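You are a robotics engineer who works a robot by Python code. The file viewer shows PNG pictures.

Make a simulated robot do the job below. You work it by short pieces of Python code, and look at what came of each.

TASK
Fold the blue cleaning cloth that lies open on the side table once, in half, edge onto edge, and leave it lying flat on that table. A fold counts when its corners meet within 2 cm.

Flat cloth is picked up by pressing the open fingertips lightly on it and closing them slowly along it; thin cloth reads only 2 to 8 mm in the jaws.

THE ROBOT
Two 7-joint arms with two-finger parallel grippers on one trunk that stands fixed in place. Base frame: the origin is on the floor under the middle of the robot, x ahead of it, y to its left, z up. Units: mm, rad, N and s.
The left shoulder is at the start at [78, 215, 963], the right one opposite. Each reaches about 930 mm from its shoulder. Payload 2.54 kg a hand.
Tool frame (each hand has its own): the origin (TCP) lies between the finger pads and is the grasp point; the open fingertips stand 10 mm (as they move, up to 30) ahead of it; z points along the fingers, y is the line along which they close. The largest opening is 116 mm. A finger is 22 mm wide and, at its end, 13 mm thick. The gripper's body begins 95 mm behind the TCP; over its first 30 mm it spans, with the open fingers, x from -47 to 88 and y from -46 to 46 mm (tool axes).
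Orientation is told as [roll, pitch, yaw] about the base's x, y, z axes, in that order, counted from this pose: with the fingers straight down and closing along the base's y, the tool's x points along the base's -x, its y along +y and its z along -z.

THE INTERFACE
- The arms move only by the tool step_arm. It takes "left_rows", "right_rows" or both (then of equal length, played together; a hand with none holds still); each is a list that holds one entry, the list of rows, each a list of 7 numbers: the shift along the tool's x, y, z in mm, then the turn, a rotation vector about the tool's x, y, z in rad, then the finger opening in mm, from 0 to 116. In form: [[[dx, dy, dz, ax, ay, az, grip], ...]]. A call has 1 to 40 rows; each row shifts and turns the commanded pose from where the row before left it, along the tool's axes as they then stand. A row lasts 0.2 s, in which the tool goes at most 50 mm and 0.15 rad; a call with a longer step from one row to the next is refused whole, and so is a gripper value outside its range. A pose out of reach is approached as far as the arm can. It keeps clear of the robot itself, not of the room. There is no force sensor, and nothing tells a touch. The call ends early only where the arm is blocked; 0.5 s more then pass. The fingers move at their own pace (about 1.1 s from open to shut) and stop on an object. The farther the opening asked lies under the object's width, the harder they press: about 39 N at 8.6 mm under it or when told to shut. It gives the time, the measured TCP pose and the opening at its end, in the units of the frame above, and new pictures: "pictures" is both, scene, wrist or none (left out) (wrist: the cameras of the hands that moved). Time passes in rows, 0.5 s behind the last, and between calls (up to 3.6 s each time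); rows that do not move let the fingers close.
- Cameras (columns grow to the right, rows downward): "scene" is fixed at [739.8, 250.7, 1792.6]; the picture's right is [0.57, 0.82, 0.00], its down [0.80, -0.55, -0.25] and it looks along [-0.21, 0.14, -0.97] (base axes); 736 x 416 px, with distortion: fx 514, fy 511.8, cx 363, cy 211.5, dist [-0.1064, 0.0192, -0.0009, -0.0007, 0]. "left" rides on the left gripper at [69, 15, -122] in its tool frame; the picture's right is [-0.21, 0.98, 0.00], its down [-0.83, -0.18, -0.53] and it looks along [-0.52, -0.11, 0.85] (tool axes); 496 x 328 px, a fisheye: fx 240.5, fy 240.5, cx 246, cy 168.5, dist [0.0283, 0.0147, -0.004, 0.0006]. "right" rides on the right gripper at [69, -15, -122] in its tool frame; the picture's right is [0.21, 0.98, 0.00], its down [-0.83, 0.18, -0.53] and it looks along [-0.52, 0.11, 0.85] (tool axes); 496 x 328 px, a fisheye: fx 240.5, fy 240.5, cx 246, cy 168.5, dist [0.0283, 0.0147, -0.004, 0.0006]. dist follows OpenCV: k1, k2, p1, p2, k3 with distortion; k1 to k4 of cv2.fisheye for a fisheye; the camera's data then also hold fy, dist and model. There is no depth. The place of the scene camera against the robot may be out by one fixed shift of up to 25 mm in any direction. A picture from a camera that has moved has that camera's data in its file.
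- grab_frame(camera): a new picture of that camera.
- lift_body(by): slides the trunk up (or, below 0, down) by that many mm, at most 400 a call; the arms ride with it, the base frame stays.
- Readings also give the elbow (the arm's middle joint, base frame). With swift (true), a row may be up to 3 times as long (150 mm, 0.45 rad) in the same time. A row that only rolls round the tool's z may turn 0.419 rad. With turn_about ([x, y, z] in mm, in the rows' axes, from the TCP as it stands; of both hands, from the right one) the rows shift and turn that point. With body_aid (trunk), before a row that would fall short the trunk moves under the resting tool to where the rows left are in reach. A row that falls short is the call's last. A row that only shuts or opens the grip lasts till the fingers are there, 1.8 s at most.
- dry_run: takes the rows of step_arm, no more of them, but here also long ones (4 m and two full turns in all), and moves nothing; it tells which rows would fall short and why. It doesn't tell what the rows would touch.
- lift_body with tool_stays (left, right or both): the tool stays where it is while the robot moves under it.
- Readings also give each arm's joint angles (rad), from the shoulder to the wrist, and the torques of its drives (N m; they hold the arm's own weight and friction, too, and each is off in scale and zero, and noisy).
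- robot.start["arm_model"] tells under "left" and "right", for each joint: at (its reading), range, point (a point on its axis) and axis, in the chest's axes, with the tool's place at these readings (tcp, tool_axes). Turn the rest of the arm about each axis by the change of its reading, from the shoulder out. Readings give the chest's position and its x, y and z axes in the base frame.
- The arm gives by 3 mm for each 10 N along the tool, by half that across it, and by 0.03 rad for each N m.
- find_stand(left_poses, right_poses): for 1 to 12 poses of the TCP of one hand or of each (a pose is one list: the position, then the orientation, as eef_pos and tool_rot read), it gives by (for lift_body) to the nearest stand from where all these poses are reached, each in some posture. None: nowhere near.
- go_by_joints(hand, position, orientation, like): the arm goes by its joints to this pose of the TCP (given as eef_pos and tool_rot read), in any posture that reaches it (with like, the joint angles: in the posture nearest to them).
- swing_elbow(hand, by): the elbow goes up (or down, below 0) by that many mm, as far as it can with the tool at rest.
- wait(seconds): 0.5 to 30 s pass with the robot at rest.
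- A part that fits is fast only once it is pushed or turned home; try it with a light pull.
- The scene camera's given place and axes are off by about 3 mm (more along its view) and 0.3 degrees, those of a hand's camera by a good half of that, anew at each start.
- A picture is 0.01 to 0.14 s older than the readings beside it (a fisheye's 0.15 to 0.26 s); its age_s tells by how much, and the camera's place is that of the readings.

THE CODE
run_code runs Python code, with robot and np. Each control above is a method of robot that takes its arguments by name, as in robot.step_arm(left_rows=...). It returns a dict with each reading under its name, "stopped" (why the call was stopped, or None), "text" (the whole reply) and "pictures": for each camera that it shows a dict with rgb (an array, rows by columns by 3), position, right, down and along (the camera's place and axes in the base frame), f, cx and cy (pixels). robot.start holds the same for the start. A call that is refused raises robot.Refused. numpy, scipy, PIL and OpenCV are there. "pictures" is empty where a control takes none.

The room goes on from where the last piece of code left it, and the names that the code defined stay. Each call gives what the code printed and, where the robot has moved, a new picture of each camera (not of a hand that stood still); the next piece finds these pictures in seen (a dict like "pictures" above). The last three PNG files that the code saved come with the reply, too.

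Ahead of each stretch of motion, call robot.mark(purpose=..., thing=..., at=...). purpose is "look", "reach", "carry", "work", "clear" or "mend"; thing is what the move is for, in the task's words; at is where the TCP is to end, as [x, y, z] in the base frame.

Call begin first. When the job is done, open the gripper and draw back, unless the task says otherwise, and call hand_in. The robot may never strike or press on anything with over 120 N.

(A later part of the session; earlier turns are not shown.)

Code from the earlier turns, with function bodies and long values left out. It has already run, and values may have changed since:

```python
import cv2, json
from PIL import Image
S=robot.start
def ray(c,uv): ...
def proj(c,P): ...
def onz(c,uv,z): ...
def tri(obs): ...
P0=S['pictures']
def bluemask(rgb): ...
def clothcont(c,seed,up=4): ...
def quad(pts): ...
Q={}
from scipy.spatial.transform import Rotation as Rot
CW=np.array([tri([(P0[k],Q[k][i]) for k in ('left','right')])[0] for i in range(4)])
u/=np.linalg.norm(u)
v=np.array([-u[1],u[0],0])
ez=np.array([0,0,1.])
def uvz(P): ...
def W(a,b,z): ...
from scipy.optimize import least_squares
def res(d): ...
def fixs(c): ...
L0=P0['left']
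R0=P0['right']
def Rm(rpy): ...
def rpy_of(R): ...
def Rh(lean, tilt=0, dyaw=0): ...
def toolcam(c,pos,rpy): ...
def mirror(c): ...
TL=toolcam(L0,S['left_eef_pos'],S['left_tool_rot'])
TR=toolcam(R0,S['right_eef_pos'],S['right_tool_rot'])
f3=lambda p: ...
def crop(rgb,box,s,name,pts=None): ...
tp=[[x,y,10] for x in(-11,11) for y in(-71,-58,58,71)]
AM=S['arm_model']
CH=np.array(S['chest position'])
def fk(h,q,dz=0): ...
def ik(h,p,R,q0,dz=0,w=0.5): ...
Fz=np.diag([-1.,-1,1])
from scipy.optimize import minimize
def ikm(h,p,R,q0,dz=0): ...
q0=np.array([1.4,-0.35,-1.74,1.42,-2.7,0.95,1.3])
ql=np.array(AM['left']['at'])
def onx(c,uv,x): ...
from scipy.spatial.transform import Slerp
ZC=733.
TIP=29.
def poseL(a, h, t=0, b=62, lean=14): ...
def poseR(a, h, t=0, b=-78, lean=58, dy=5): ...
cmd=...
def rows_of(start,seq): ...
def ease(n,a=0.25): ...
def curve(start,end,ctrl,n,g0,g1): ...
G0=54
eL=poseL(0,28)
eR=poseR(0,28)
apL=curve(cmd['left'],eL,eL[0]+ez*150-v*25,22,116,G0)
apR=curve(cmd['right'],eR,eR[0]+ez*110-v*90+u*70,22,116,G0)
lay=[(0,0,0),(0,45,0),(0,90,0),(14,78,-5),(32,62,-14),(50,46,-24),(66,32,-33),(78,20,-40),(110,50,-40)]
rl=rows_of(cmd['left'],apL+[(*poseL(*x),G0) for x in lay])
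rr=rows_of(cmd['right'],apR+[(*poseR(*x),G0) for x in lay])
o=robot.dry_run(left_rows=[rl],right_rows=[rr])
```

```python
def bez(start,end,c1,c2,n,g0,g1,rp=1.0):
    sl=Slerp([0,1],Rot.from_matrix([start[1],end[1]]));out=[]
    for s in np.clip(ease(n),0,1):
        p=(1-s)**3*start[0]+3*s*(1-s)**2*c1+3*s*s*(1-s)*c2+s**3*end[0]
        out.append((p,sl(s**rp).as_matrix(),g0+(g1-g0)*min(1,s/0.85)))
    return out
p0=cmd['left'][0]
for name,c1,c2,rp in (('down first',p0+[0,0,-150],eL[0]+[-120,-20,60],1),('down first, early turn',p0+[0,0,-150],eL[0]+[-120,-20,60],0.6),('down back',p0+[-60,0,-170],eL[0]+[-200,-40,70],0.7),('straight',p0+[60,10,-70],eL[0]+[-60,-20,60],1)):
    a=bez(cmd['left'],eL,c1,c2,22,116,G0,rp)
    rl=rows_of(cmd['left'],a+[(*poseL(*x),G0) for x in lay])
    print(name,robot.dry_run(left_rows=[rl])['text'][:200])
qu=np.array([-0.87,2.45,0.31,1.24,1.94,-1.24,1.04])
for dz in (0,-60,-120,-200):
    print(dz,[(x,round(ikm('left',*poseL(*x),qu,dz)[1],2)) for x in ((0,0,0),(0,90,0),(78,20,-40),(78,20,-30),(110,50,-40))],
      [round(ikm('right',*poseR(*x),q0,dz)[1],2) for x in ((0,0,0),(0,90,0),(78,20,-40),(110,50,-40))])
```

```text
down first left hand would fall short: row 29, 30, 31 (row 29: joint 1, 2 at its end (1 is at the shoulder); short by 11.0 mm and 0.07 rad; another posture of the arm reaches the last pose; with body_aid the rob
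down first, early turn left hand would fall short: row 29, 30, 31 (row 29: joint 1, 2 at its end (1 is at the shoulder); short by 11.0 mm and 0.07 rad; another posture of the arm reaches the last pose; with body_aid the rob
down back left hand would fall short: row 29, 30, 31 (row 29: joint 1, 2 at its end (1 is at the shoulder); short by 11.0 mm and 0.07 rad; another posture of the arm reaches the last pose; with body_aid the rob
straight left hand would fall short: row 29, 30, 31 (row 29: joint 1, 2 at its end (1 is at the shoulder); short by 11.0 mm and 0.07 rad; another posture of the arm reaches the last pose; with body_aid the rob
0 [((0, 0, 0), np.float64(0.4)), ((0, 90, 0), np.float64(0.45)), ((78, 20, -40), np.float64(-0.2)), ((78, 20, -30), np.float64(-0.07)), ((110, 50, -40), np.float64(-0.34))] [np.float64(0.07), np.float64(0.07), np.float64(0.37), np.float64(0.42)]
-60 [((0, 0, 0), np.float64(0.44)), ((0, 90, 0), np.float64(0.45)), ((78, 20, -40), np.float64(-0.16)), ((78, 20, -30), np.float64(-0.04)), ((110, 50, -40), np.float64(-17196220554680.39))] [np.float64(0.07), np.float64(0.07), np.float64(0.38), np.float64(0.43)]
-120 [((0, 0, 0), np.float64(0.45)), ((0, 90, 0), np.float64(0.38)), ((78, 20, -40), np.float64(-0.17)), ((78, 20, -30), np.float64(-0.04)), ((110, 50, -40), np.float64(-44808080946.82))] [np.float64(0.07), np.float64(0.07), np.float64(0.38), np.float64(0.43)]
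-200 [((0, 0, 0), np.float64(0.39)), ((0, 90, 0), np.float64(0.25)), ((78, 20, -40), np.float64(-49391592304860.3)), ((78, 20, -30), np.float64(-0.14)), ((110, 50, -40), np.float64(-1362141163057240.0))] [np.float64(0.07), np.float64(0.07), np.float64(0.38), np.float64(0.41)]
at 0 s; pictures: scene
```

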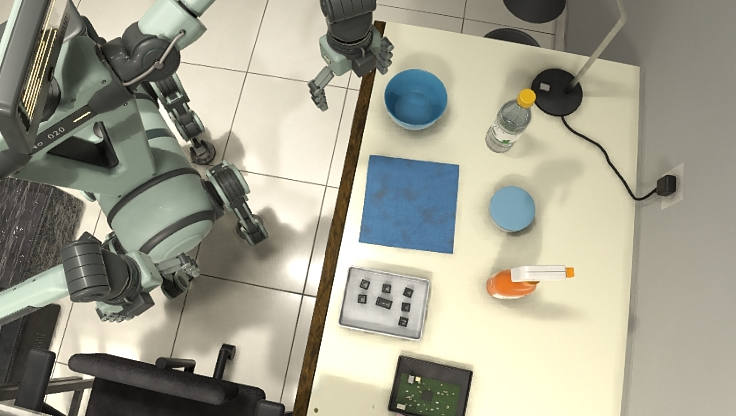

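```python
np.set_printoptions(precision=2)
def ike(h,p,R,q0,ezz):
    rg=np.array(AM[h]['range'])
    def f(q):
        a,b,P=fk(h,q);return np.r_[a-p,200*Rot.from_matrix(b@R.T).as_rotvec(),0.05*(P[3][2]-ezz)]
    r=least_squares(f,q0,bounds=(rg[:,0]+.02,rg[:,1]-.02));return r.x,np.linalg.norm(r.fun[:6])
qa=np.array([1.2,1.05,-0.7,1.4,1.1,-1.7,0.9])
for x in ((0,90,0),(0,0,0),(78,20,-40),(110,50,-40)):
    q,m,e=ikm('left',*poseL(*x),qa);print(x,q,round(m,2),fk('left',q)[2][3])
for hh in (90,):
  for ezz in (900,950,1000):
    p,R=poseL(0,hh);q,e=ike('left',p,R,qa,ezz);print('target',q,round(e,2))
    for s in np.linspace(0,1,7):
        a,b,P=fk('left',ql+(q-ql)*s);print('   tcp',uvz(a).round(),'fingers',b[:,2],'elbow',P[3].round(),'wrist',uvz(P[5]).round())
```

```text
(0, 90, 0) [ 2.17  1.15 -2.09  1.34  1.59 -1.53  0.99] 0.48 [ 215.8   525.97 1045.69]
(0, 0, 0) [ 1.92  1.2  -1.96  1.4   1.49 -1.4   1.04] 0.61 [ 214.9   534.52 1004.01]
(78, 20, -40) [ 1.76  0.41 -2.31  0.61  1.6  -1.75  0.83] 0.25 [ 401.57  341.23 1010.66]
(110, 50, -40) [ 1.65  0.24 -2.08  0.21  1.38 -1.83  0.62] 0.17 [422.27 279.71 980.05]
target [ 1.18  1.02 -0.57  1.34  0.95 -1.99  0.84] 0.02
   tcp [-136. -134.  969.] fingers [ 0. -0. -1.] elbow [  48.  545. 1075.] wrist [-136. -134. 1204.]
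   tcp [-145.  -85.  945.] fingers [ 0.08 -0.01 -1.  ] elbow [  62.  559. 1026.] wrist [-160.  -95. 1179.]
   tcp [-141.  -42.  916.] fingers [ 0.12 -0.01 -0.99] elbow [ 88. 564. 983.] wrist [-165.  -59. 1149.]
   tcp [-123.   -5.  887.] fingers [ 0.15  0.   -0.99] elbow [123. 562. 947.] wrist [-149.  -29. 1119.]
   tcp [-92.  25. 864.] fingers [ 0.15  0.04 -0.99] elbow [166. 551. 921.] wrist [-114.   -5. 1096.]
   tcp [-50.  49. 851.] fingers [ 0.16  0.1  -0.98] elbow [214. 533. 906.] wrist [ -63.    8. 1082.]
   tcp [ -0.  66. 854.] fingers [ 0.16  0.18 -0.97] elbow [262. 507. 905.] wrist [  -0.    9. 1082.]
target [ 1.42  1.14 -1.    1.34  1.19 -1.84  0.93] 0.0
   tcp [-136. -134.  969.] fingers [ 0. -0. -1.] elbow [  48.  545. 1075.] wrist [-136. -134. 1204.]
   tcp [-145.  -90.  939.] fingers [ 0.06 -0.04 -1.  ] elbow [  56.  558. 1030.] wrist [-163.  -92. 1173.]
   tcp [-140.  -50.  905.] fingers [ 0.1  -0.06 -0.99] elbow [ 78. 564. 991.] wrist [-168.  -55. 1138.]
   tcp [-119.  -16.  873.] fingers [ 0.12 -0.06 -0.99] elbow [111. 563. 961.] wrist [-150.  -25. 1106.]
   tcp [-86.  15. 851.] fingers [ 0.13 -0.02 -0.99] elbow [152. 557. 943.] wrist [-112.   -3. 1084.]
   tcp [-44.  41. 843.] fingers [ 0.14  0.06 -0.99] elbow [196. 544. 939.] wrist [ -60.    9. 1075.]
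   tcp [ -0.  66. 854.] fingers [ 0.16  0.18 -0.97] elbow [240. 525. 950.] wrist [  -0.    9. 1082.]
target [ 1.82  1.18 -1.58  1.34  1.4  -1.68  0.97] 0.0
   tcp [-136. -134.  969.] fingers [ 0. -0. -1.] elbow [  48.  545. 1075.] wrist [-136. -134. 1204.]
   tcp [-145.  -93.  930.] fingers [ 0.06 -0.09 -0.99] elbow [  51.  558. 1029.] wrist [-169.  -87. 1164.]
   tcp [-133.  -58.  888.] fingers [ 0.09 -0.14 -0.99] elbow [ 72. 564. 991.] wrist [-171.  -48. 1119.]
   tcp [-104.  -27.  852.] fingers [ 0.11 -0.14 -0.98] elbow [106. 564. 966.] wrist [-146.  -19. 1083.]
   tcp [-66.   1. 830.] fingers [ 0.12 -0.1  -0.99] elbow [148. 558. 958.] wrist [-101.    0. 1063.]
   tcp [-28.  31. 829.] fingers [ 0.13  0.01 -0.99] elbow [189. 547. 970.] wrist [ -49.    9. 1062.]
   tcp [ -0.  66. 854.] fingers [ 0.16  0.18 -0.97] elbow [ 224.  531. 1000.] wrist [  -0.    9. 1082.]
at 0 s; pictures: none, as the robot has not moved
```

```python
p,R=poseL(0,90);qT,e=ike('left',p,R,qa,950)
robot.mark(purpose='reach',thing='blue cleaning cloth',at=[float(x) for x in poseL(0,0)[0]])
o=robot.go_by_joints(hand='left',position=[float(x) for x in p],orientation=[float(x) for x in rpy_of(R)],like=[float(x) for x in qT])
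print(o['text']);print(p,rpy_of(R))
cmd['left']=(p,R)
```

```text
clock: 2.8
left_eef_pos: [590.6, 539.7, 854.9]
left_tool_rot: [-0.001, -0.24, 0.852]
left_gripper_width: 116.2
left_joint angles: [1.47, 1.143, -1.061, 1.335, 1.215, -1.826, 0.935]
left_joint torques: [14.07, 2.47, 6.37, 2.58, -0.41, 0.34, -0.06]
left_elbow: [241.2, 525.2, 956.4]
right_eef_pos: [482.2, 16.6, 961.0]
right_tool_rot: [-0.001, 0.0, -0.001]
right_gripper_width: 116.1
right_joint angles: [2.033, 0.3, -1.485, 1.552, -1.124, 1.787, -1.82]
right_joint torques: [15.63, 2.28, 6.82, -2.5, -0.34, 0.03, 0.08]
right_elbow: [382.9, -300.4, 1113.9]
trunk travel left (down, up): [-200.0, 89.0]
chest position: [46.7, 0.0, 961.0]
chest axes: [[1.0, -0.0001, 0.0], [0.0001, 1.0, 0.0001], [0.0, -0.0001, 1.0]]
[590.88 540.63 853.8 ] [ 0.   -0.24  0.85]
at 3 s; pictures: scene, left
```

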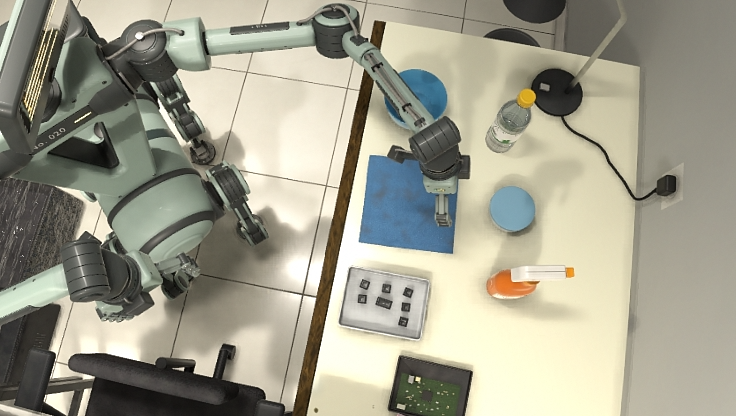

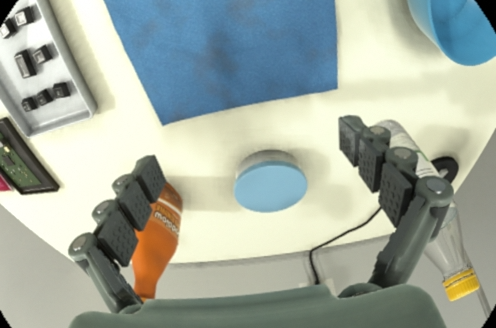

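```python
L1=seen['left']
print(uvz(L1['position']))
crop(L1['rgb'],(90,0,360,140),5,'a.png',proj(L1,CW))
ct=clothcont(L1,(230,50));Wp=uvz(onz(L1,ct,ZC))
for nm,sel,ax in (('u+',(Wp[:,0]>90)&(abs(Wp[:,1]-40)<45)&(ct[:,1]>3),0),('u-',(Wp[:,0]<-90)&(abs(Wp[:,1]-40)<45)&(ct[:,1]>3),0),('v+',(Wp[:,1]>90)&(abs(Wp[:,0])<85),1)):
    print(nm,np.polyfit(Wp[sel,1-ax],Wp[sel,ax],1),Wp[sel,ax].mean())
for i,uv in ((2,(162.3,125.2)),(3,(338,89))):
    for ob in ([(L0,Q['left'][i])],[(R0,Q['right'][i])],[(L0,Q['left'][i]),(R0,Q['right'][i])]):
        X,e=tri([(L1,uv)]+ob);print(i,uvz(X),np.array(e))
n=22
apR=curve(cmd['right'],eR,eR[0]+ez*110-v*90+u*70,n,116,G0)
apL=curve(cmd['left'],eL,(cmd['left'][0]+eL[0])/2,n,116,G0)
rl=rows_of(cmd['left'],apL+[(*poseL(*x),G0) for x in lay[:-1]+[(100,60,-25)]]); rr=rows_of(cmd['right'],apR+[(*poseR(*x),G0) for x in lay[:-1]+[(100,60,-25)]])
print(robot.dry_run(left_rows=[rl],right_rows=[rr])['text'])
for p,R,g in apR[::3]: print(uvz(p).round(),'wrist',(p-235*R[:,2]).round(),'cam',uvz(p+R@[88,0,-122]).round())
```

```text
[-13.28 -31.63 956.2 ]
u+ [ -0.01 102.12] 101.80945002082863
u- [ -0.   -96.86] -96.88681063103212
v+ [ -0.01 100.01] 100.0126960727023
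2 [106.38 105.86 724.07] [0.75 0.75]
2 [ 99.87  99.69 732.43] [2.22 2.22]
2 [ 99.86  99.39 732.4 ] [2.41 0.44 2.04]
3 [-98.84 101.37 731.67] [0.07 0.07]
3 [-99.45 101.44 731.31] [0.49 0.49]
3 [-99.08 100.99 731.86] [0.43 0.2  0.62]
every row is in reach
[ 262. -397.  960.] wrist [ 483.   19. 1195.] cam [ 196. -455. 1083.]
[ 231. -363.  949.] wrist [ 491.   42. 1183.] cam [ 168. -415. 1075.]
[ 173. -298.  924.] wrist [ 496.   83. 1148.] cam [ 119. -340. 1058.]
[ 119. -236.  895.] wrist [ 484.  118. 1099.] cam [  79. -273. 1035.]
[  72. -183.  863.] wrist [ 455.  155. 1040.] cam [  50. -220. 1007.]
[  34. -137.  827.] wrist [415. 198. 978.] cam [  27. -181.  971.]
[   9. -106.  796.] wrist [379. 241. 927.] cam [  11. -159.  937.]
[  2. -97. 786.] wrist [367. 257. 910.] cam [   7. -153.  925.]
at 3 s; pictures: scene, a.png
```

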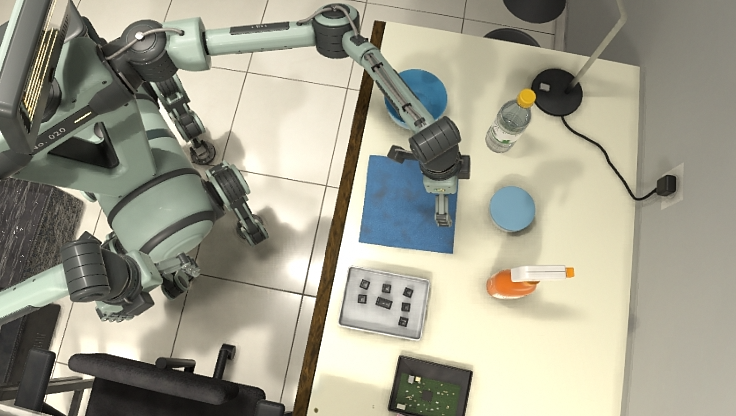

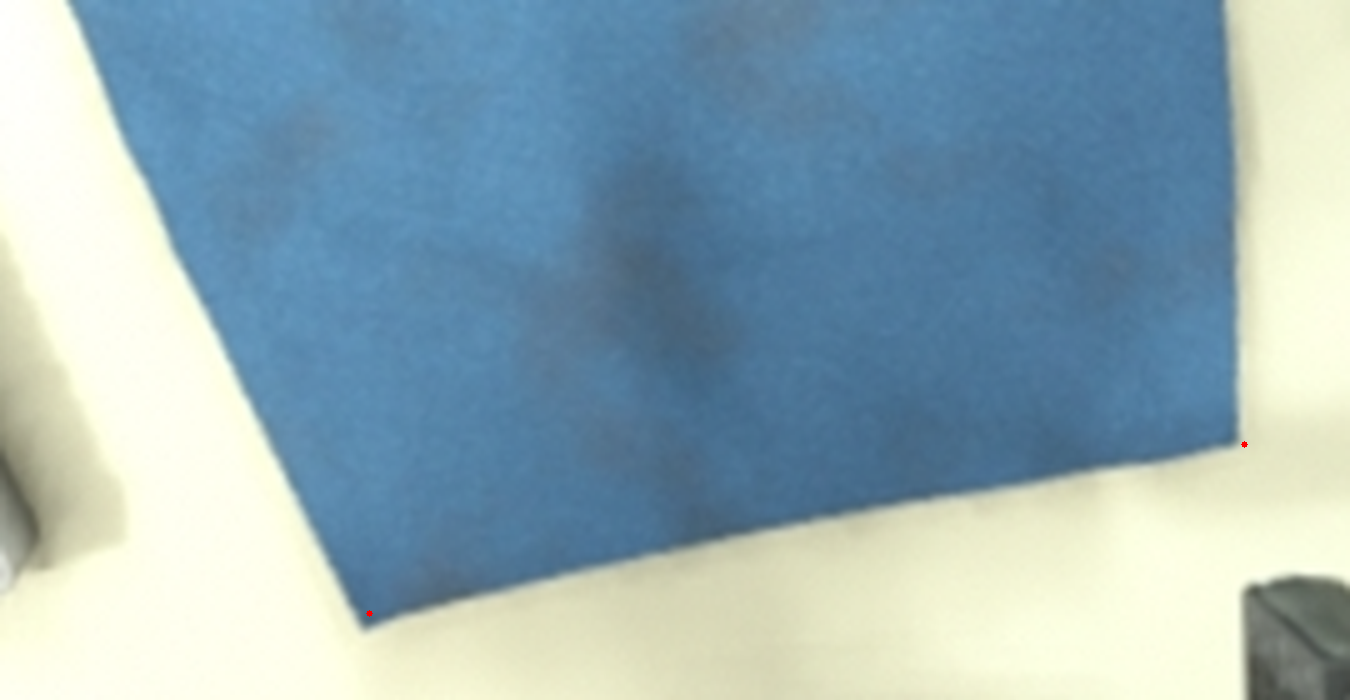

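```python
def go(seqL=None,seqR=None,pictures='both'):
    kw={}
    if seqL: kw['left_rows']=[rows_of(cmd['left'],seqL)]
    if seqR: kw['right_rows']=[rows_of(cmd['right'],seqR)]
    o=robot.step_arm(pictures=pictures,**kw)
    if seqL: cmd['left']=seqL[-1][:2]
    if seqR: cmd['right']=seqR[-1][:2]
    rep(o);return o
def rep(o):
    print('t',o['clock'],'stopped',o['stopped'])
    for h in('left','right'):
        p=np.array(o[h+'_eef_pos']);R=Rm(o[h+'_tool_rot']);d=p-cmd[h][0]
        print(' ',h,'uvz',uvz(p),'err',np.array([d@u,d@v,d[2]]),'rot',Rot.from_matrix(R@cmd[h][1].T).as_rotvec()*1000,'g',o[h+'_gripper_width'],'tq',o[h+'_joint torques'])
eL=poseL(1.5,22);eR=poseR(1,22)
apR=curve(cmd['right'],eR,eR[0]+ez*110-v*90+u*70,n,116,G0)
apL=curve(cmd['left'],eL,(cmd['left'][0]+eL[0])/2,n,116,G0)
robot.mark(purpose='reach',thing='blue cleaning cloth',at=[float(x) for x in eR[0]])
o=go(apL,apR);print(o['text'])
```

```text
t 7.7 stopped None
  left uvz [  1.73  65.68 785.6 ] err [ 0.23  0.02 -0.2 ] rot [-1.31 -4.01  2.01] g 54.0 tq [14.38, 4.21, 6.7, 2.56, -0.46, 0.21, -0.03]
  right uvz [  1.67 -97.29 779.6 ] err [-0.96 -0.6  -0.1 ] rot [ 8.08 -2.02  3.41] g 53.7 tq [14.69, 1.46, 8.33, -0.44, -1.39, -0.24, 0.11]
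clock: 7.7
left_eef_pos: [592.2, 539.5, 785.6]
left_tool_rot: [-0.004, -0.246, 0.853]
left_gripper_width: 54.0
left_joint angles: [1.318, 1.183, -1.075, 1.391, 1.218, -1.676, 0.984]
left_joint torques: [14.38, 4.21, 6.7, 2.56, -0.46, 0.21, -0.03]
left_elbow: [223.2, 532.0, 938.6]
right_eef_pos: [484.6, 417.1, 779.6]
right_tool_rot: [-0.006, 1.02, -2.206]
right_gripper_width: 53.7
right_joint angles: [1.625, -0.354, -1.789, 1.391, -2.487, 0.794, 1.33]
right_joint torques: [14.69, 1.46, 8.33, -0.44, -1.39, -0.24, 0.11]
right_elbow: [399.1, -74.3, 977.4]
left joints allow a turn about the tool's z of: [4.014, -2.094]
right joints allow a turn about the tool's z of: [2.443, -4.538]
trunk travel left (down, up): [-200.0, 89.0]
chest position: [47.0, 0.2, 964.5]
chest axes: [[1.0, 0.0, 0.0], [0.0, 1.0, 0.0], [0.0, 0.0, 1.0]]
at 8 s; pictures: scene, right, left
```

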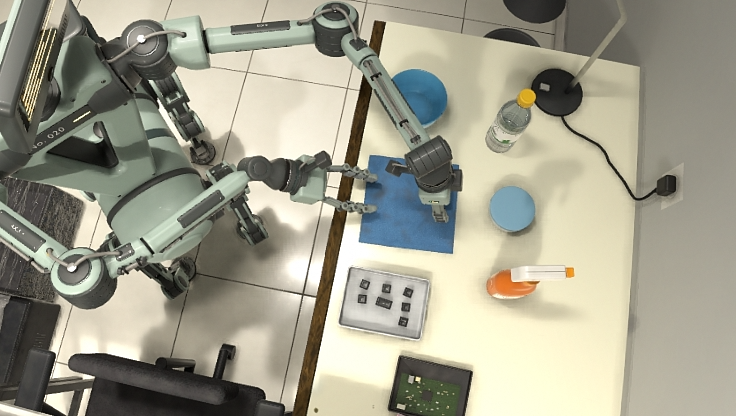

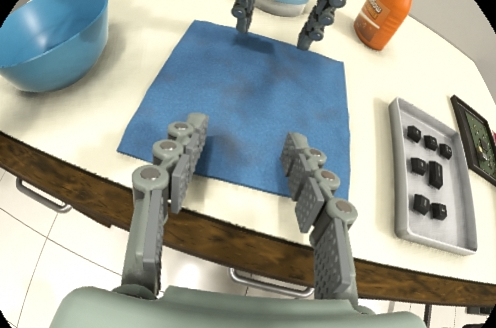

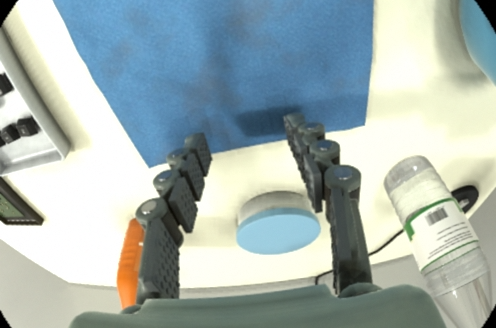

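```python
L2=seen['left'];R2=seen['right'];S2=fixs(seen['scene']);O2=o
def tips(h,o,g,z=TIP):
    p=np.array(o[h+'_eef_pos']);R=Rm(o[h+'_tool_rot'])
    return np.array([p+R@[x,y,z] for x in(-11,11) for y in(-g/2-13,-g/2,g/2,g/2+13)])
crop(L2['rgb'],(130,90,380,250),6,'a.png',np.r_[proj(L2,tips('left',o,54)),proj(L2,CW)])
crop(R2['rgb'],(110,0,370,230),5,'b.png',np.r_[proj(R2,tips('right',o,54)),proj(R2,tips('left',o,54)),proj(R2,CW)])
crop(S2['rgb'],(290,135,480,265),7,'c.png',np.r_[proj(S2,tips('right',o,54)),proj(S2,tips('left',o,54)),proj(S2,CW)])
for c,sd,vr in ((L2,(230,50),(0,90)),(R2,(245,100),(-90,40))):
  ct=clothcont(c,sd)
  for z in (731,733,735):
    Wp=uvz(onz(c,ct,z));ok=(Wp[:,1]>vr[0])&(Wp[:,1]<vr[1])&(ct[:,1]>3)
    a=Wp[ok&(Wp[:,0]>90),0].mean();b=Wp[ok&(Wp[:,0]<-90),0].mean();print(z,a,b,(a+b)/2,a-b)
```

```text
731 101.59518594094203 -99.67823683275896 0.9584745540915378 201.273422773701
733 100.11583001060652 -98.57973753140746 0.7680462395995278 198.69556754201398
735 98.63579837946266 -97.47994348664449 0.5779274464090847 196.11574186610716
731 100.42499288406296 -100.88295612742905 -0.22898162168304736 201.307949011492
733 99.69823640396027 -99.80877655314059 -0.055270074590161755 199.50701295710087
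735 98.78420729389461 -98.73708912527175 0.0235590843114295 197.52129641916636
at 8 s; pictures: a.png, b.png, c.png
```

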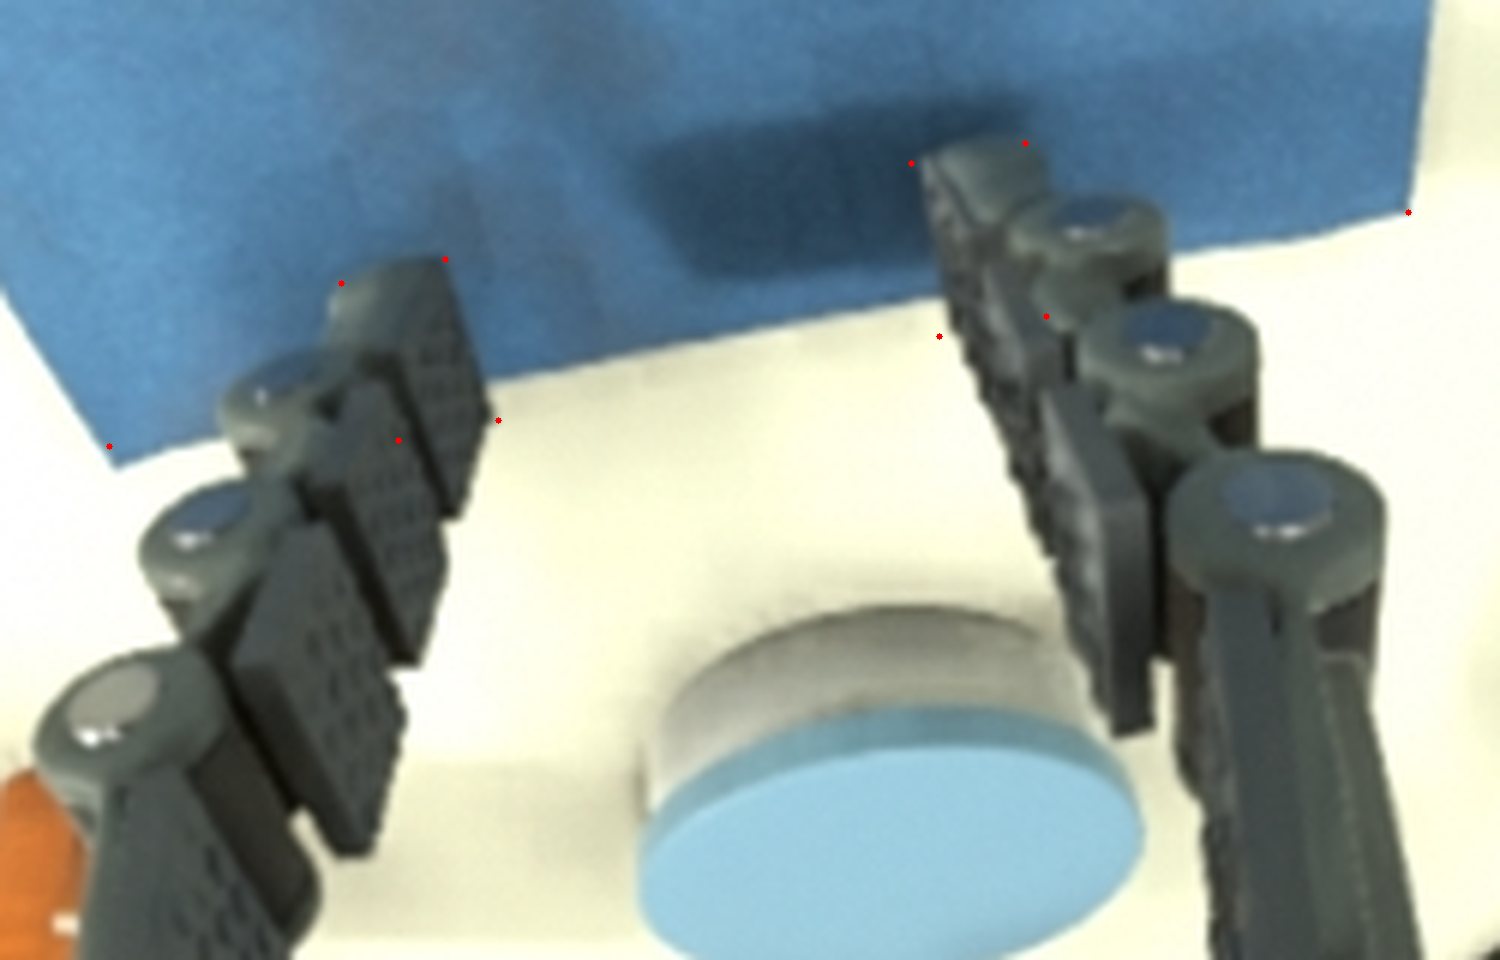

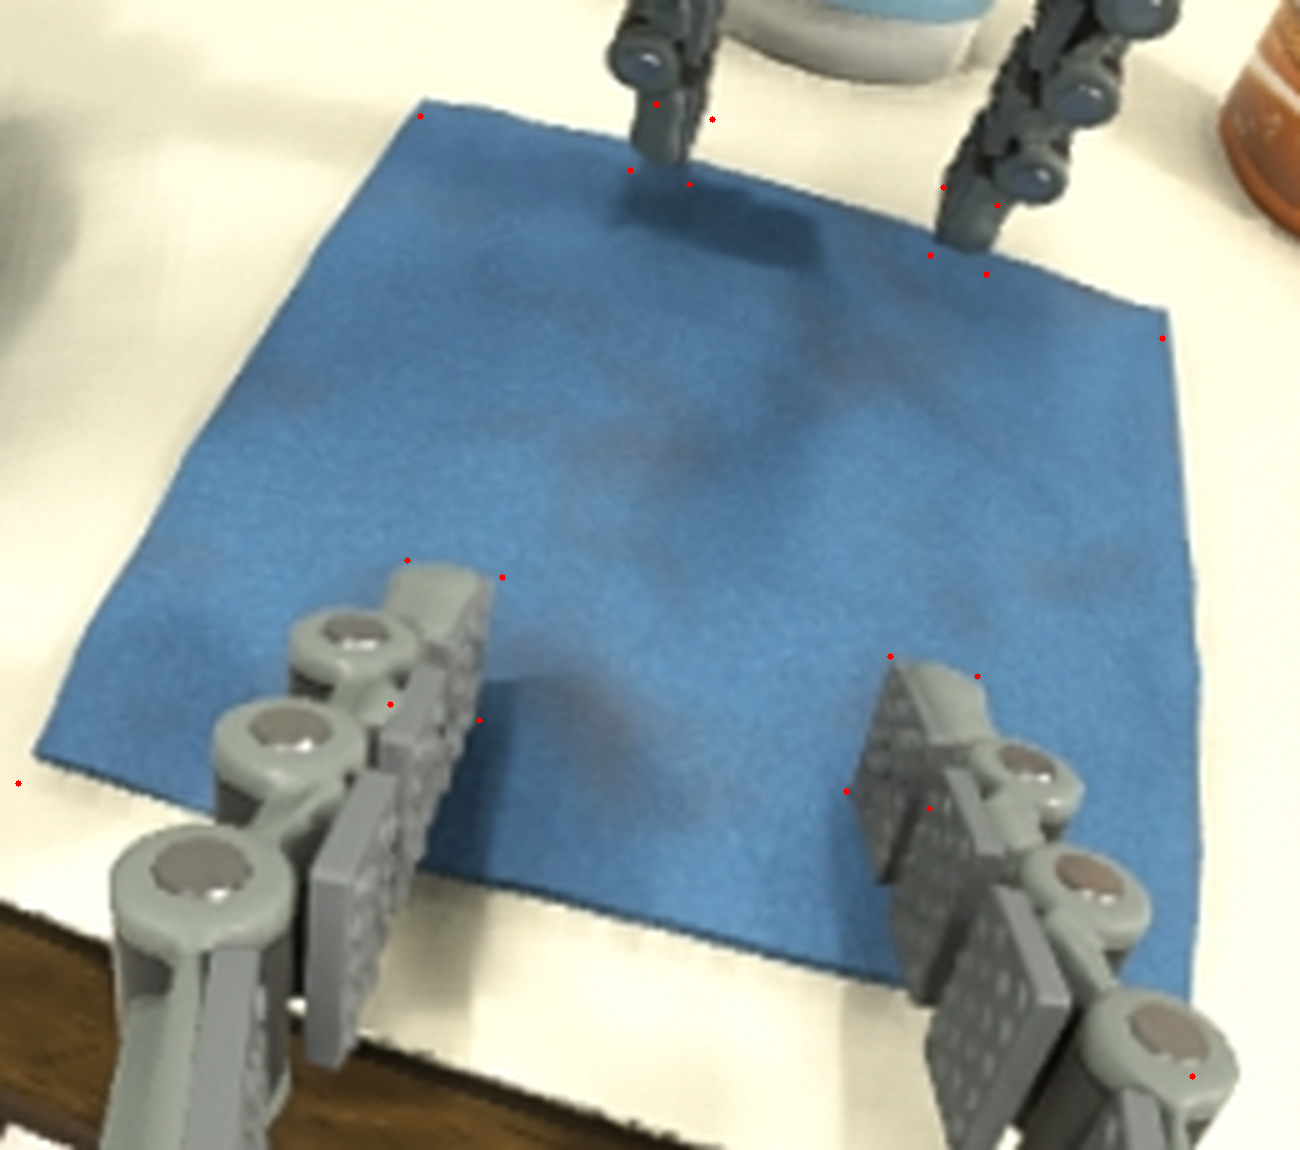

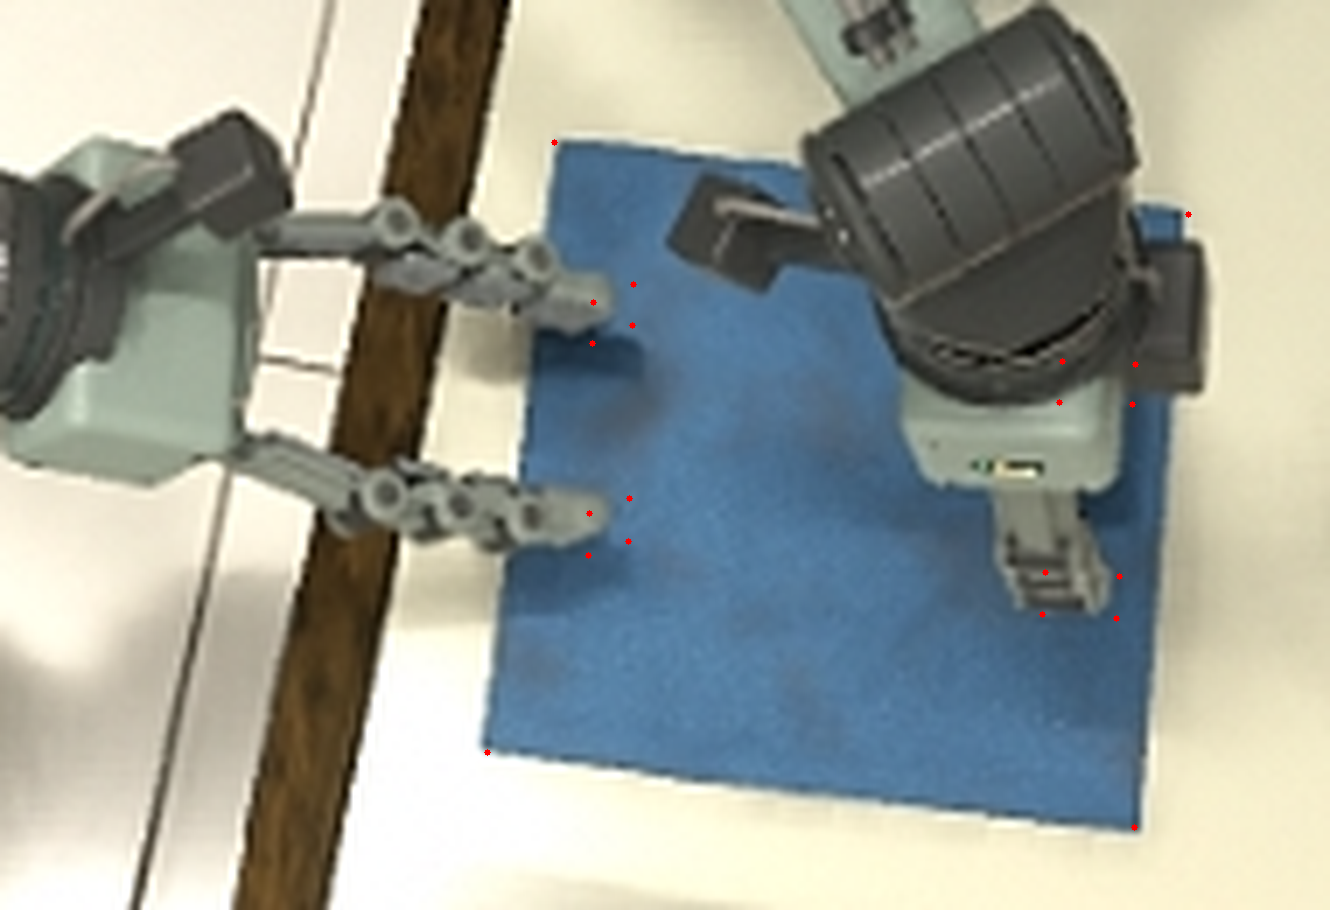

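```python
def lin(start,end,n,g0,g1=None,a=0.3):
    g1=g0 if g1 is None else g1
    sl=Slerp([0,1],Rot.from_matrix([start[1],end[1]]))
    return [(start[0]+(end[0]-start[0])*s,sl(s).as_matrix(),g0+(g1-g0)*s) for s in np.clip(ease(n,a),0,1)]
BR=-76
robot.mark(purpose='reach',thing='blue cleaning cloth',at=[float(x) for x in poseL(1.5,-2)[0]])
o=go(lin(cmd['left'],poseL(1.5,-1.5),5,G0),lin(cmd['right'],poseR(1,-1.5,b=BR),5,G0))
```

```text
t 9.0 stopped None
  left uvz [  2.25  66.   761.7 ] err [ 0.75  0.34 -0.6 ] rot [-1.31 -4.01  2.01] g 54.0 tq [13.89, 4.03, 6.79, 2.35, -0.48, 0.22, 0.0]
  right uvz [  1.83 -93.83 756.7 ] err [-0.81  0.86  0.5 ] rot [ 8.08 -2.02  3.41] g 53.7 tq [14.78, 0.3, 8.14, -0.47, -1.34, -0.31, 0.06]
at 9 s; pictures: scene, right, left
```

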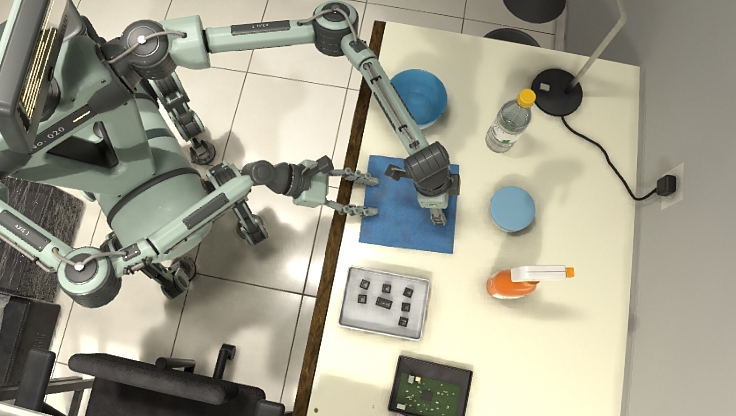

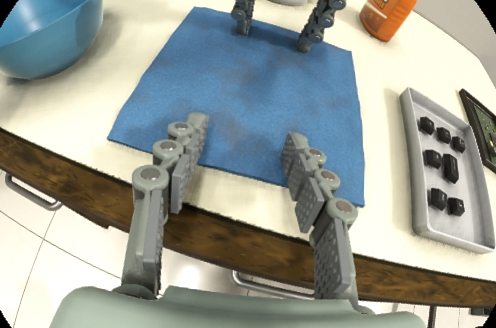

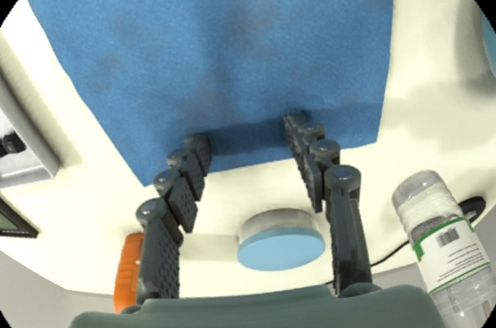

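```python
robot.mark(purpose='reach',thing='blue cleaning cloth',at=[float(x) for x in poseL(1,-4)[0]])
o=go(lin(cmd['left'],poseL(1,-4),1,G0),lin(cmd['right'],poseR(1,-4,b=BR),1,G0))
crop(o['pictures']['right']['rgb'],(110,0,370,230),5,'b.png')
```

```text
t 9.5 stopped None
  left uvz [  2.31  65.78 761.5 ] err [1.31 0.13 1.7 ] rot [-0.56 -4.67  2.01] g 54.0 tq [12.84, 3.71, 5.79, 2.34, -0.33, 0.08, 0.02]
  right uvz [  1.68 -93.96 756.2 ] err [-0.96  0.73  2.5 ] rot [ 8.75 -4.49 -0.14] g 53.7 tq [13.05, 0.86, 6.74, 0.01, -0.95, -0.12, 0.11]
at 10 s; pictures: scene, b.png
```

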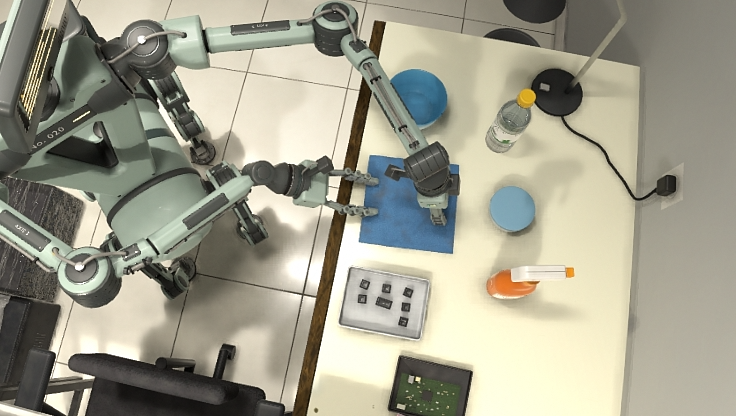

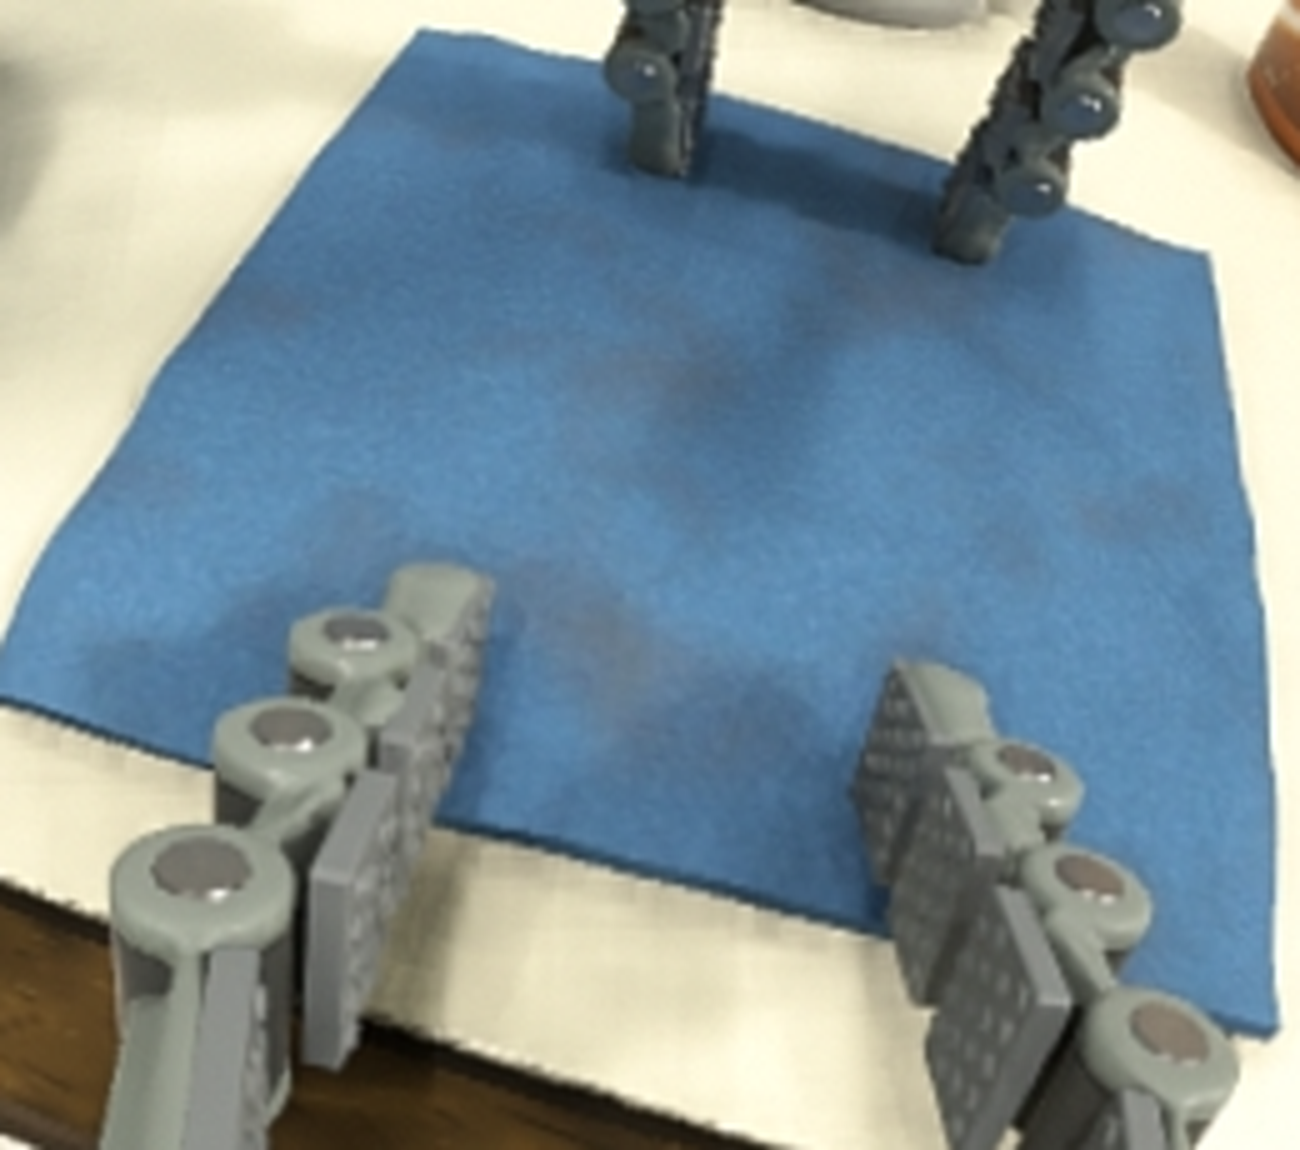

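```python
robot.mark(purpose='work',thing='blue cleaning cloth',at=[float(x) for x in poseL(1,-5)[0]])
gs=[50,46,42,38,34,30,26]
sl_=[(*poseL(1,-4-min(1,(i+1)/3)),g) for i,g in enumerate(gs)]
sr_=[(*poseR(1,-4-0.7*min(1,(i+1)/3),b=BR),g) for i,g in enumerate(gs)]
o=go(sl_,sr_)
crop(o['pictures']['right']['rgb'],(100,0,380,230),5,'b.png')
crop(o['pictures']['scene']['rgb'],(290,135,480,265),6,'c.png')
```

```text
t 31.3 stopped None
  left uvz [  0.53  65.69 763.2 ] err [-0.47  0.03  4.4 ] rot [5.3  0.51 4.96] g 25.9 tq [11.18, 3.43, 4.78, 2.31, 0.01, 0.24, 0.03]
  right uvz [  0.26 -96.14 755.  ] err [-2.37 -1.44  2.  ] rot [ 8.75 -4.49 -0.14] g 25.4 tq [12.91, 0.54, 6.22, -0.03, -0.65, -0.02, 0.05]
at 31 s; pictures: scene, right, left, b.png, c.png
```

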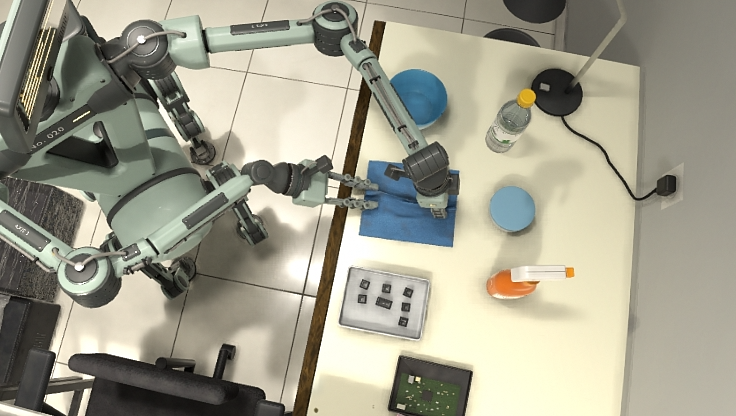

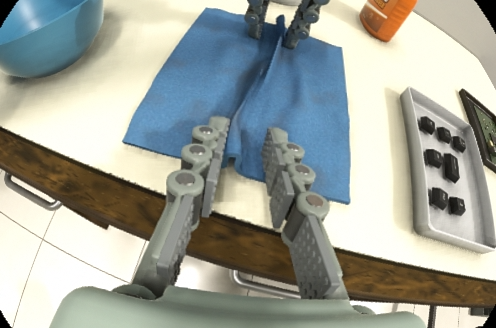

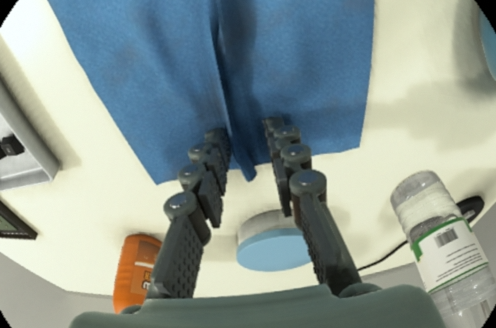

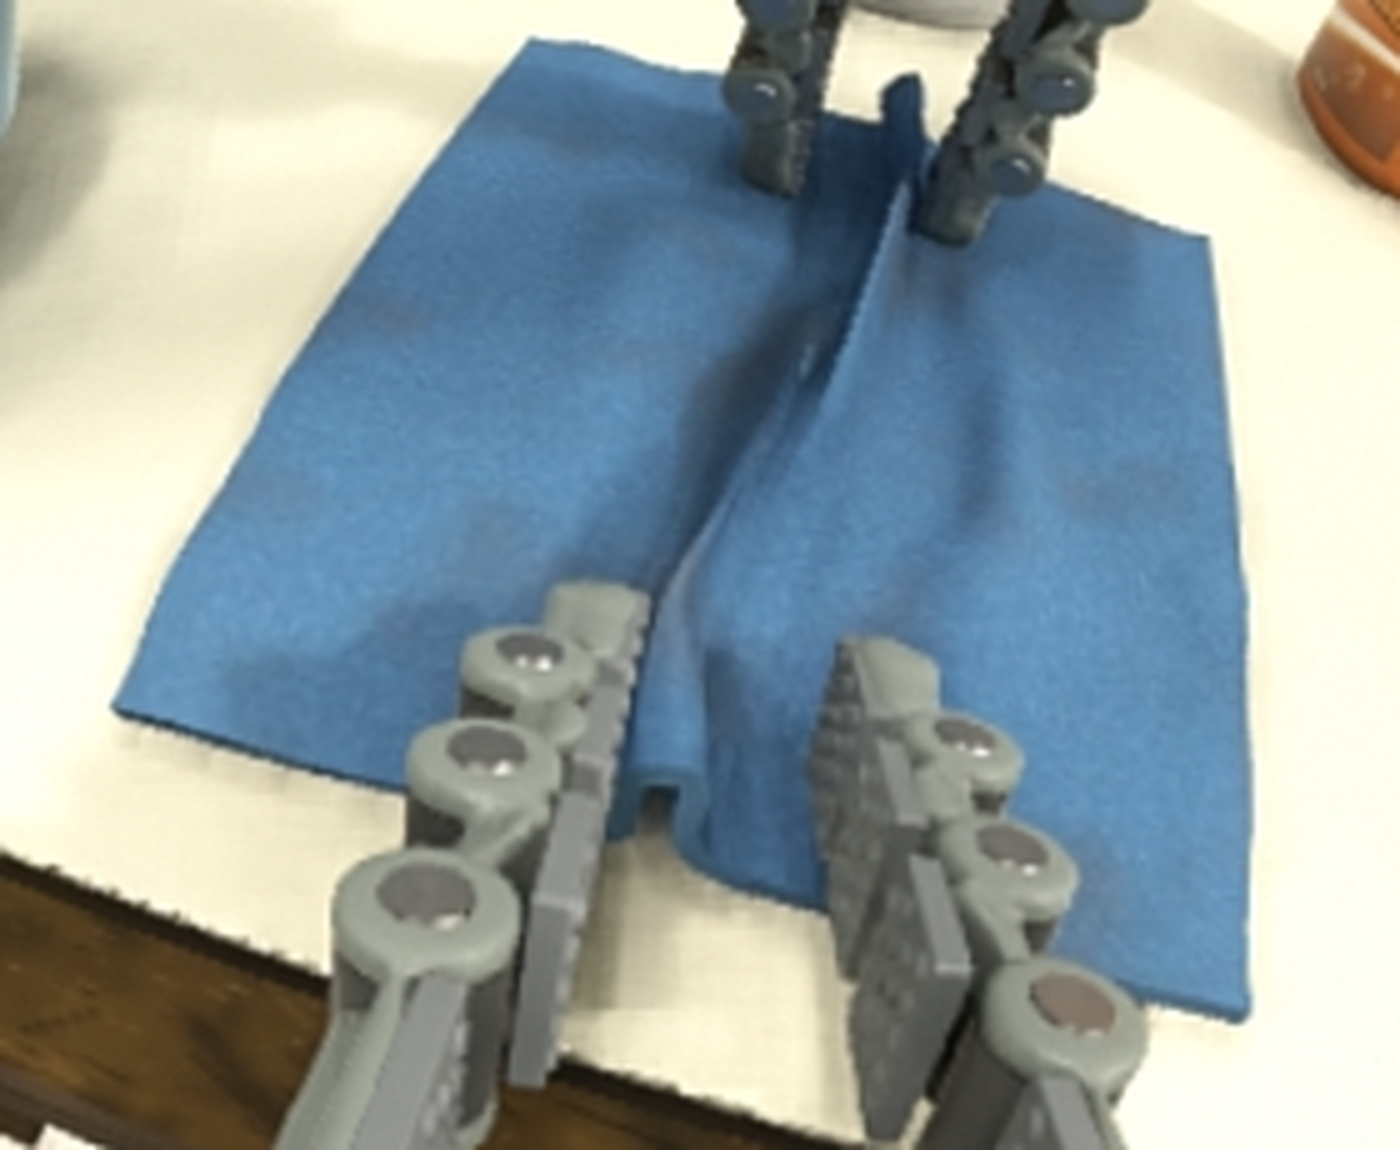

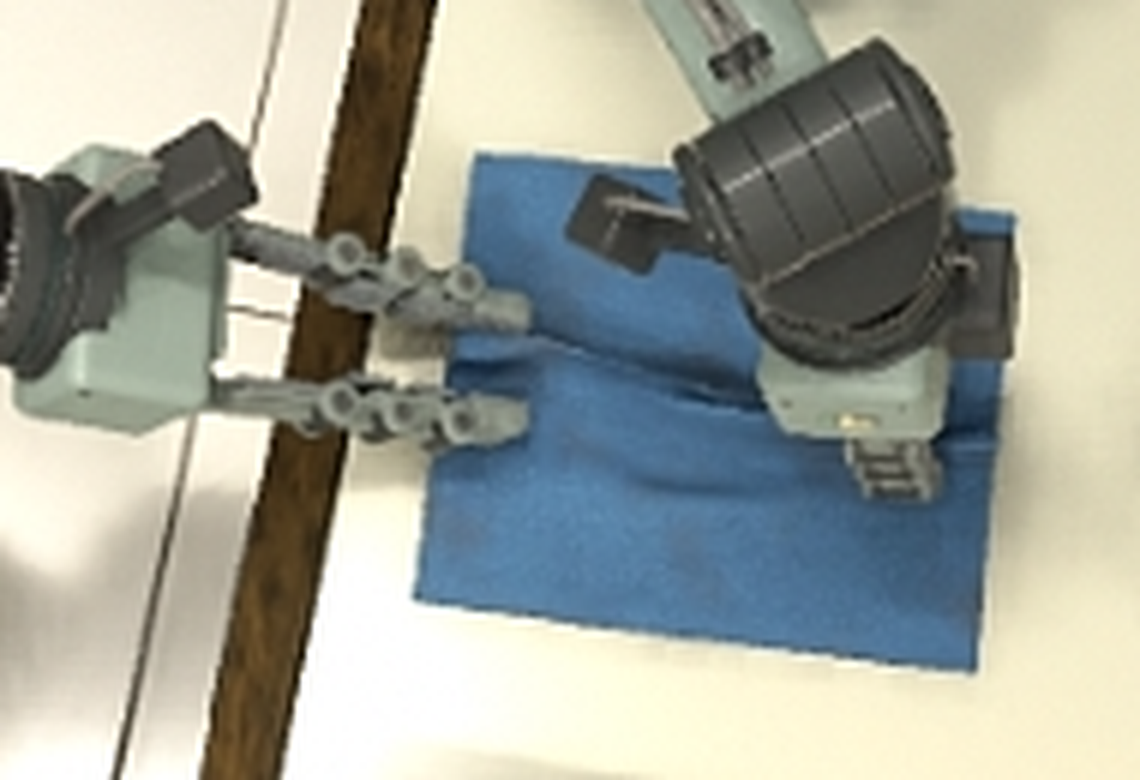

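```python
def edges(c,sd,z=733,rs=((-95,-60),(-40,0),(20,55),(60,92))):
    ct=clothcont(c,sd);Wp=uvz(onz(c,ct,z));out=[]
    for vr in rs:
        ok=(Wp[:,1]>vr[0])&(Wp[:,1]<vr[1])&(ct[:,1]>3)
        a=Wp[ok&(Wp[:,0]>60),0];b=Wp[ok&(Wp[:,0]<-60),0]
        out.append((np.median(a) if len(a) else np.nan,np.median(b) if len(b) else np.nan))
    print(np.array(out).T)
edges(R2,(245,100));edges(seen['right'],(300,100));edges(L2,(230,50));edges(seen['left'],(300,50))
print(o['text'])
```

```text
[[  89.87  100.52  100.37  100.36]
 [ -70.75  -99.87 -100.34 -100.42]]
[[ 85.46  86.15  85.88  86.04]
 [-87.51 -88.01 -87.78 -87.07]]
[[   nan 100.77  99.87  99.98]
 [   nan -98.49 -98.75 -98.5 ]]
[[   nan  86.07  85.76  86.21]
 [   nan -85.04 -84.51 -83.32]]
clock: 31.3
left_eef_pos: [591.3, 540.3, 763.2]
left_tool_rot: [0.004, -0.248, 0.854]
left_gripper_width: 25.9
left_joint angles: [1.285, 1.192, -1.105, 1.401, 1.218, -1.621, 1.0]
left_joint torques: [11.18, 3.43, 4.78, 2.31, 0.01, 0.24, 0.03]
left_elbow: [221.5, 532.1, 933.5]
right_eef_pos: [484.3, 418.9, 755.0]
right_tool_rot: [-0.003, 1.022, -2.207]
right_gripper_width: 25.4
right_joint angles: [1.585, -0.368, -1.831, 1.367, -2.543, 0.773, 1.368]
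right_joint torques: [12.91, 0.54, 6.22, -0.03, -0.65, -0.02, 0.05]
right_elbow: [400.9, -69.5, 963.5]
left joints allow a turn about the tool's z of: [4.014, -1.92]
right joints allow a turn about the tool's z of: [2.269, -4.538]
trunk travel left (down, up): [-200.0, 89.0]
chest position: [46.3, 0.0, 964.8]
chest axes: [[1.0, 0.0, 0.001], [0.0, 1.0, 0.0008], [-0.001, -0.0008, 1.0]]
at 31 s; pictures: none, as the robot has not moved
```

```python
gs=[21,16,11,5,0]
sl_=[(*poseL(1,-5-0.15*(i+1)),g) for i,g in enumerate(gs)]
sr_=[(*poseR(1.5,-4.7-0.25*(i+1),b=BR),g) for i,g in enumerate(gs)]
o=go(sl_+sl_[-1:],sr_+sr_[-1:])
edges(o['pictures']['right'],(300,100));edges(o['pictures']['left'],(300,50))
crop(o['pictures']['right']['rgb'],(100,0,380,230),5,'b.png')
crop(o['pictures']['left']['rgb'],(70,0,390,260),4,'a.png')
```

```text
t 52.8 stopped None
  left uvz [  1.34  64.   761.5 ] err [ 0.34 -1.65  3.45] rot [-1.54 -1.23 -1.5 ] g 5.9 tq [10.77, 4.56, 4.64, 1.69, -0.5, 0.21, -0.04]
  right uvz [  1.88 -96.31 754.3 ] err [-1.26 -1.62  2.55] rot [ 6.22 -4.55  4.31] g 6.6 tq [12.91, 1.15, 5.64, -0.2, -0.39, 0.26, 0.02]
[[ 72.64  73.93  72.72  71.98]
 [-70.57 -74.34 -75.43 -74.27]]
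[[   nan  74.84  73.76  73.24]
 [   nan -72.42 -72.94 -71.34]]
at 53 s; pictures: scene, right, left, b.png, a.png
```

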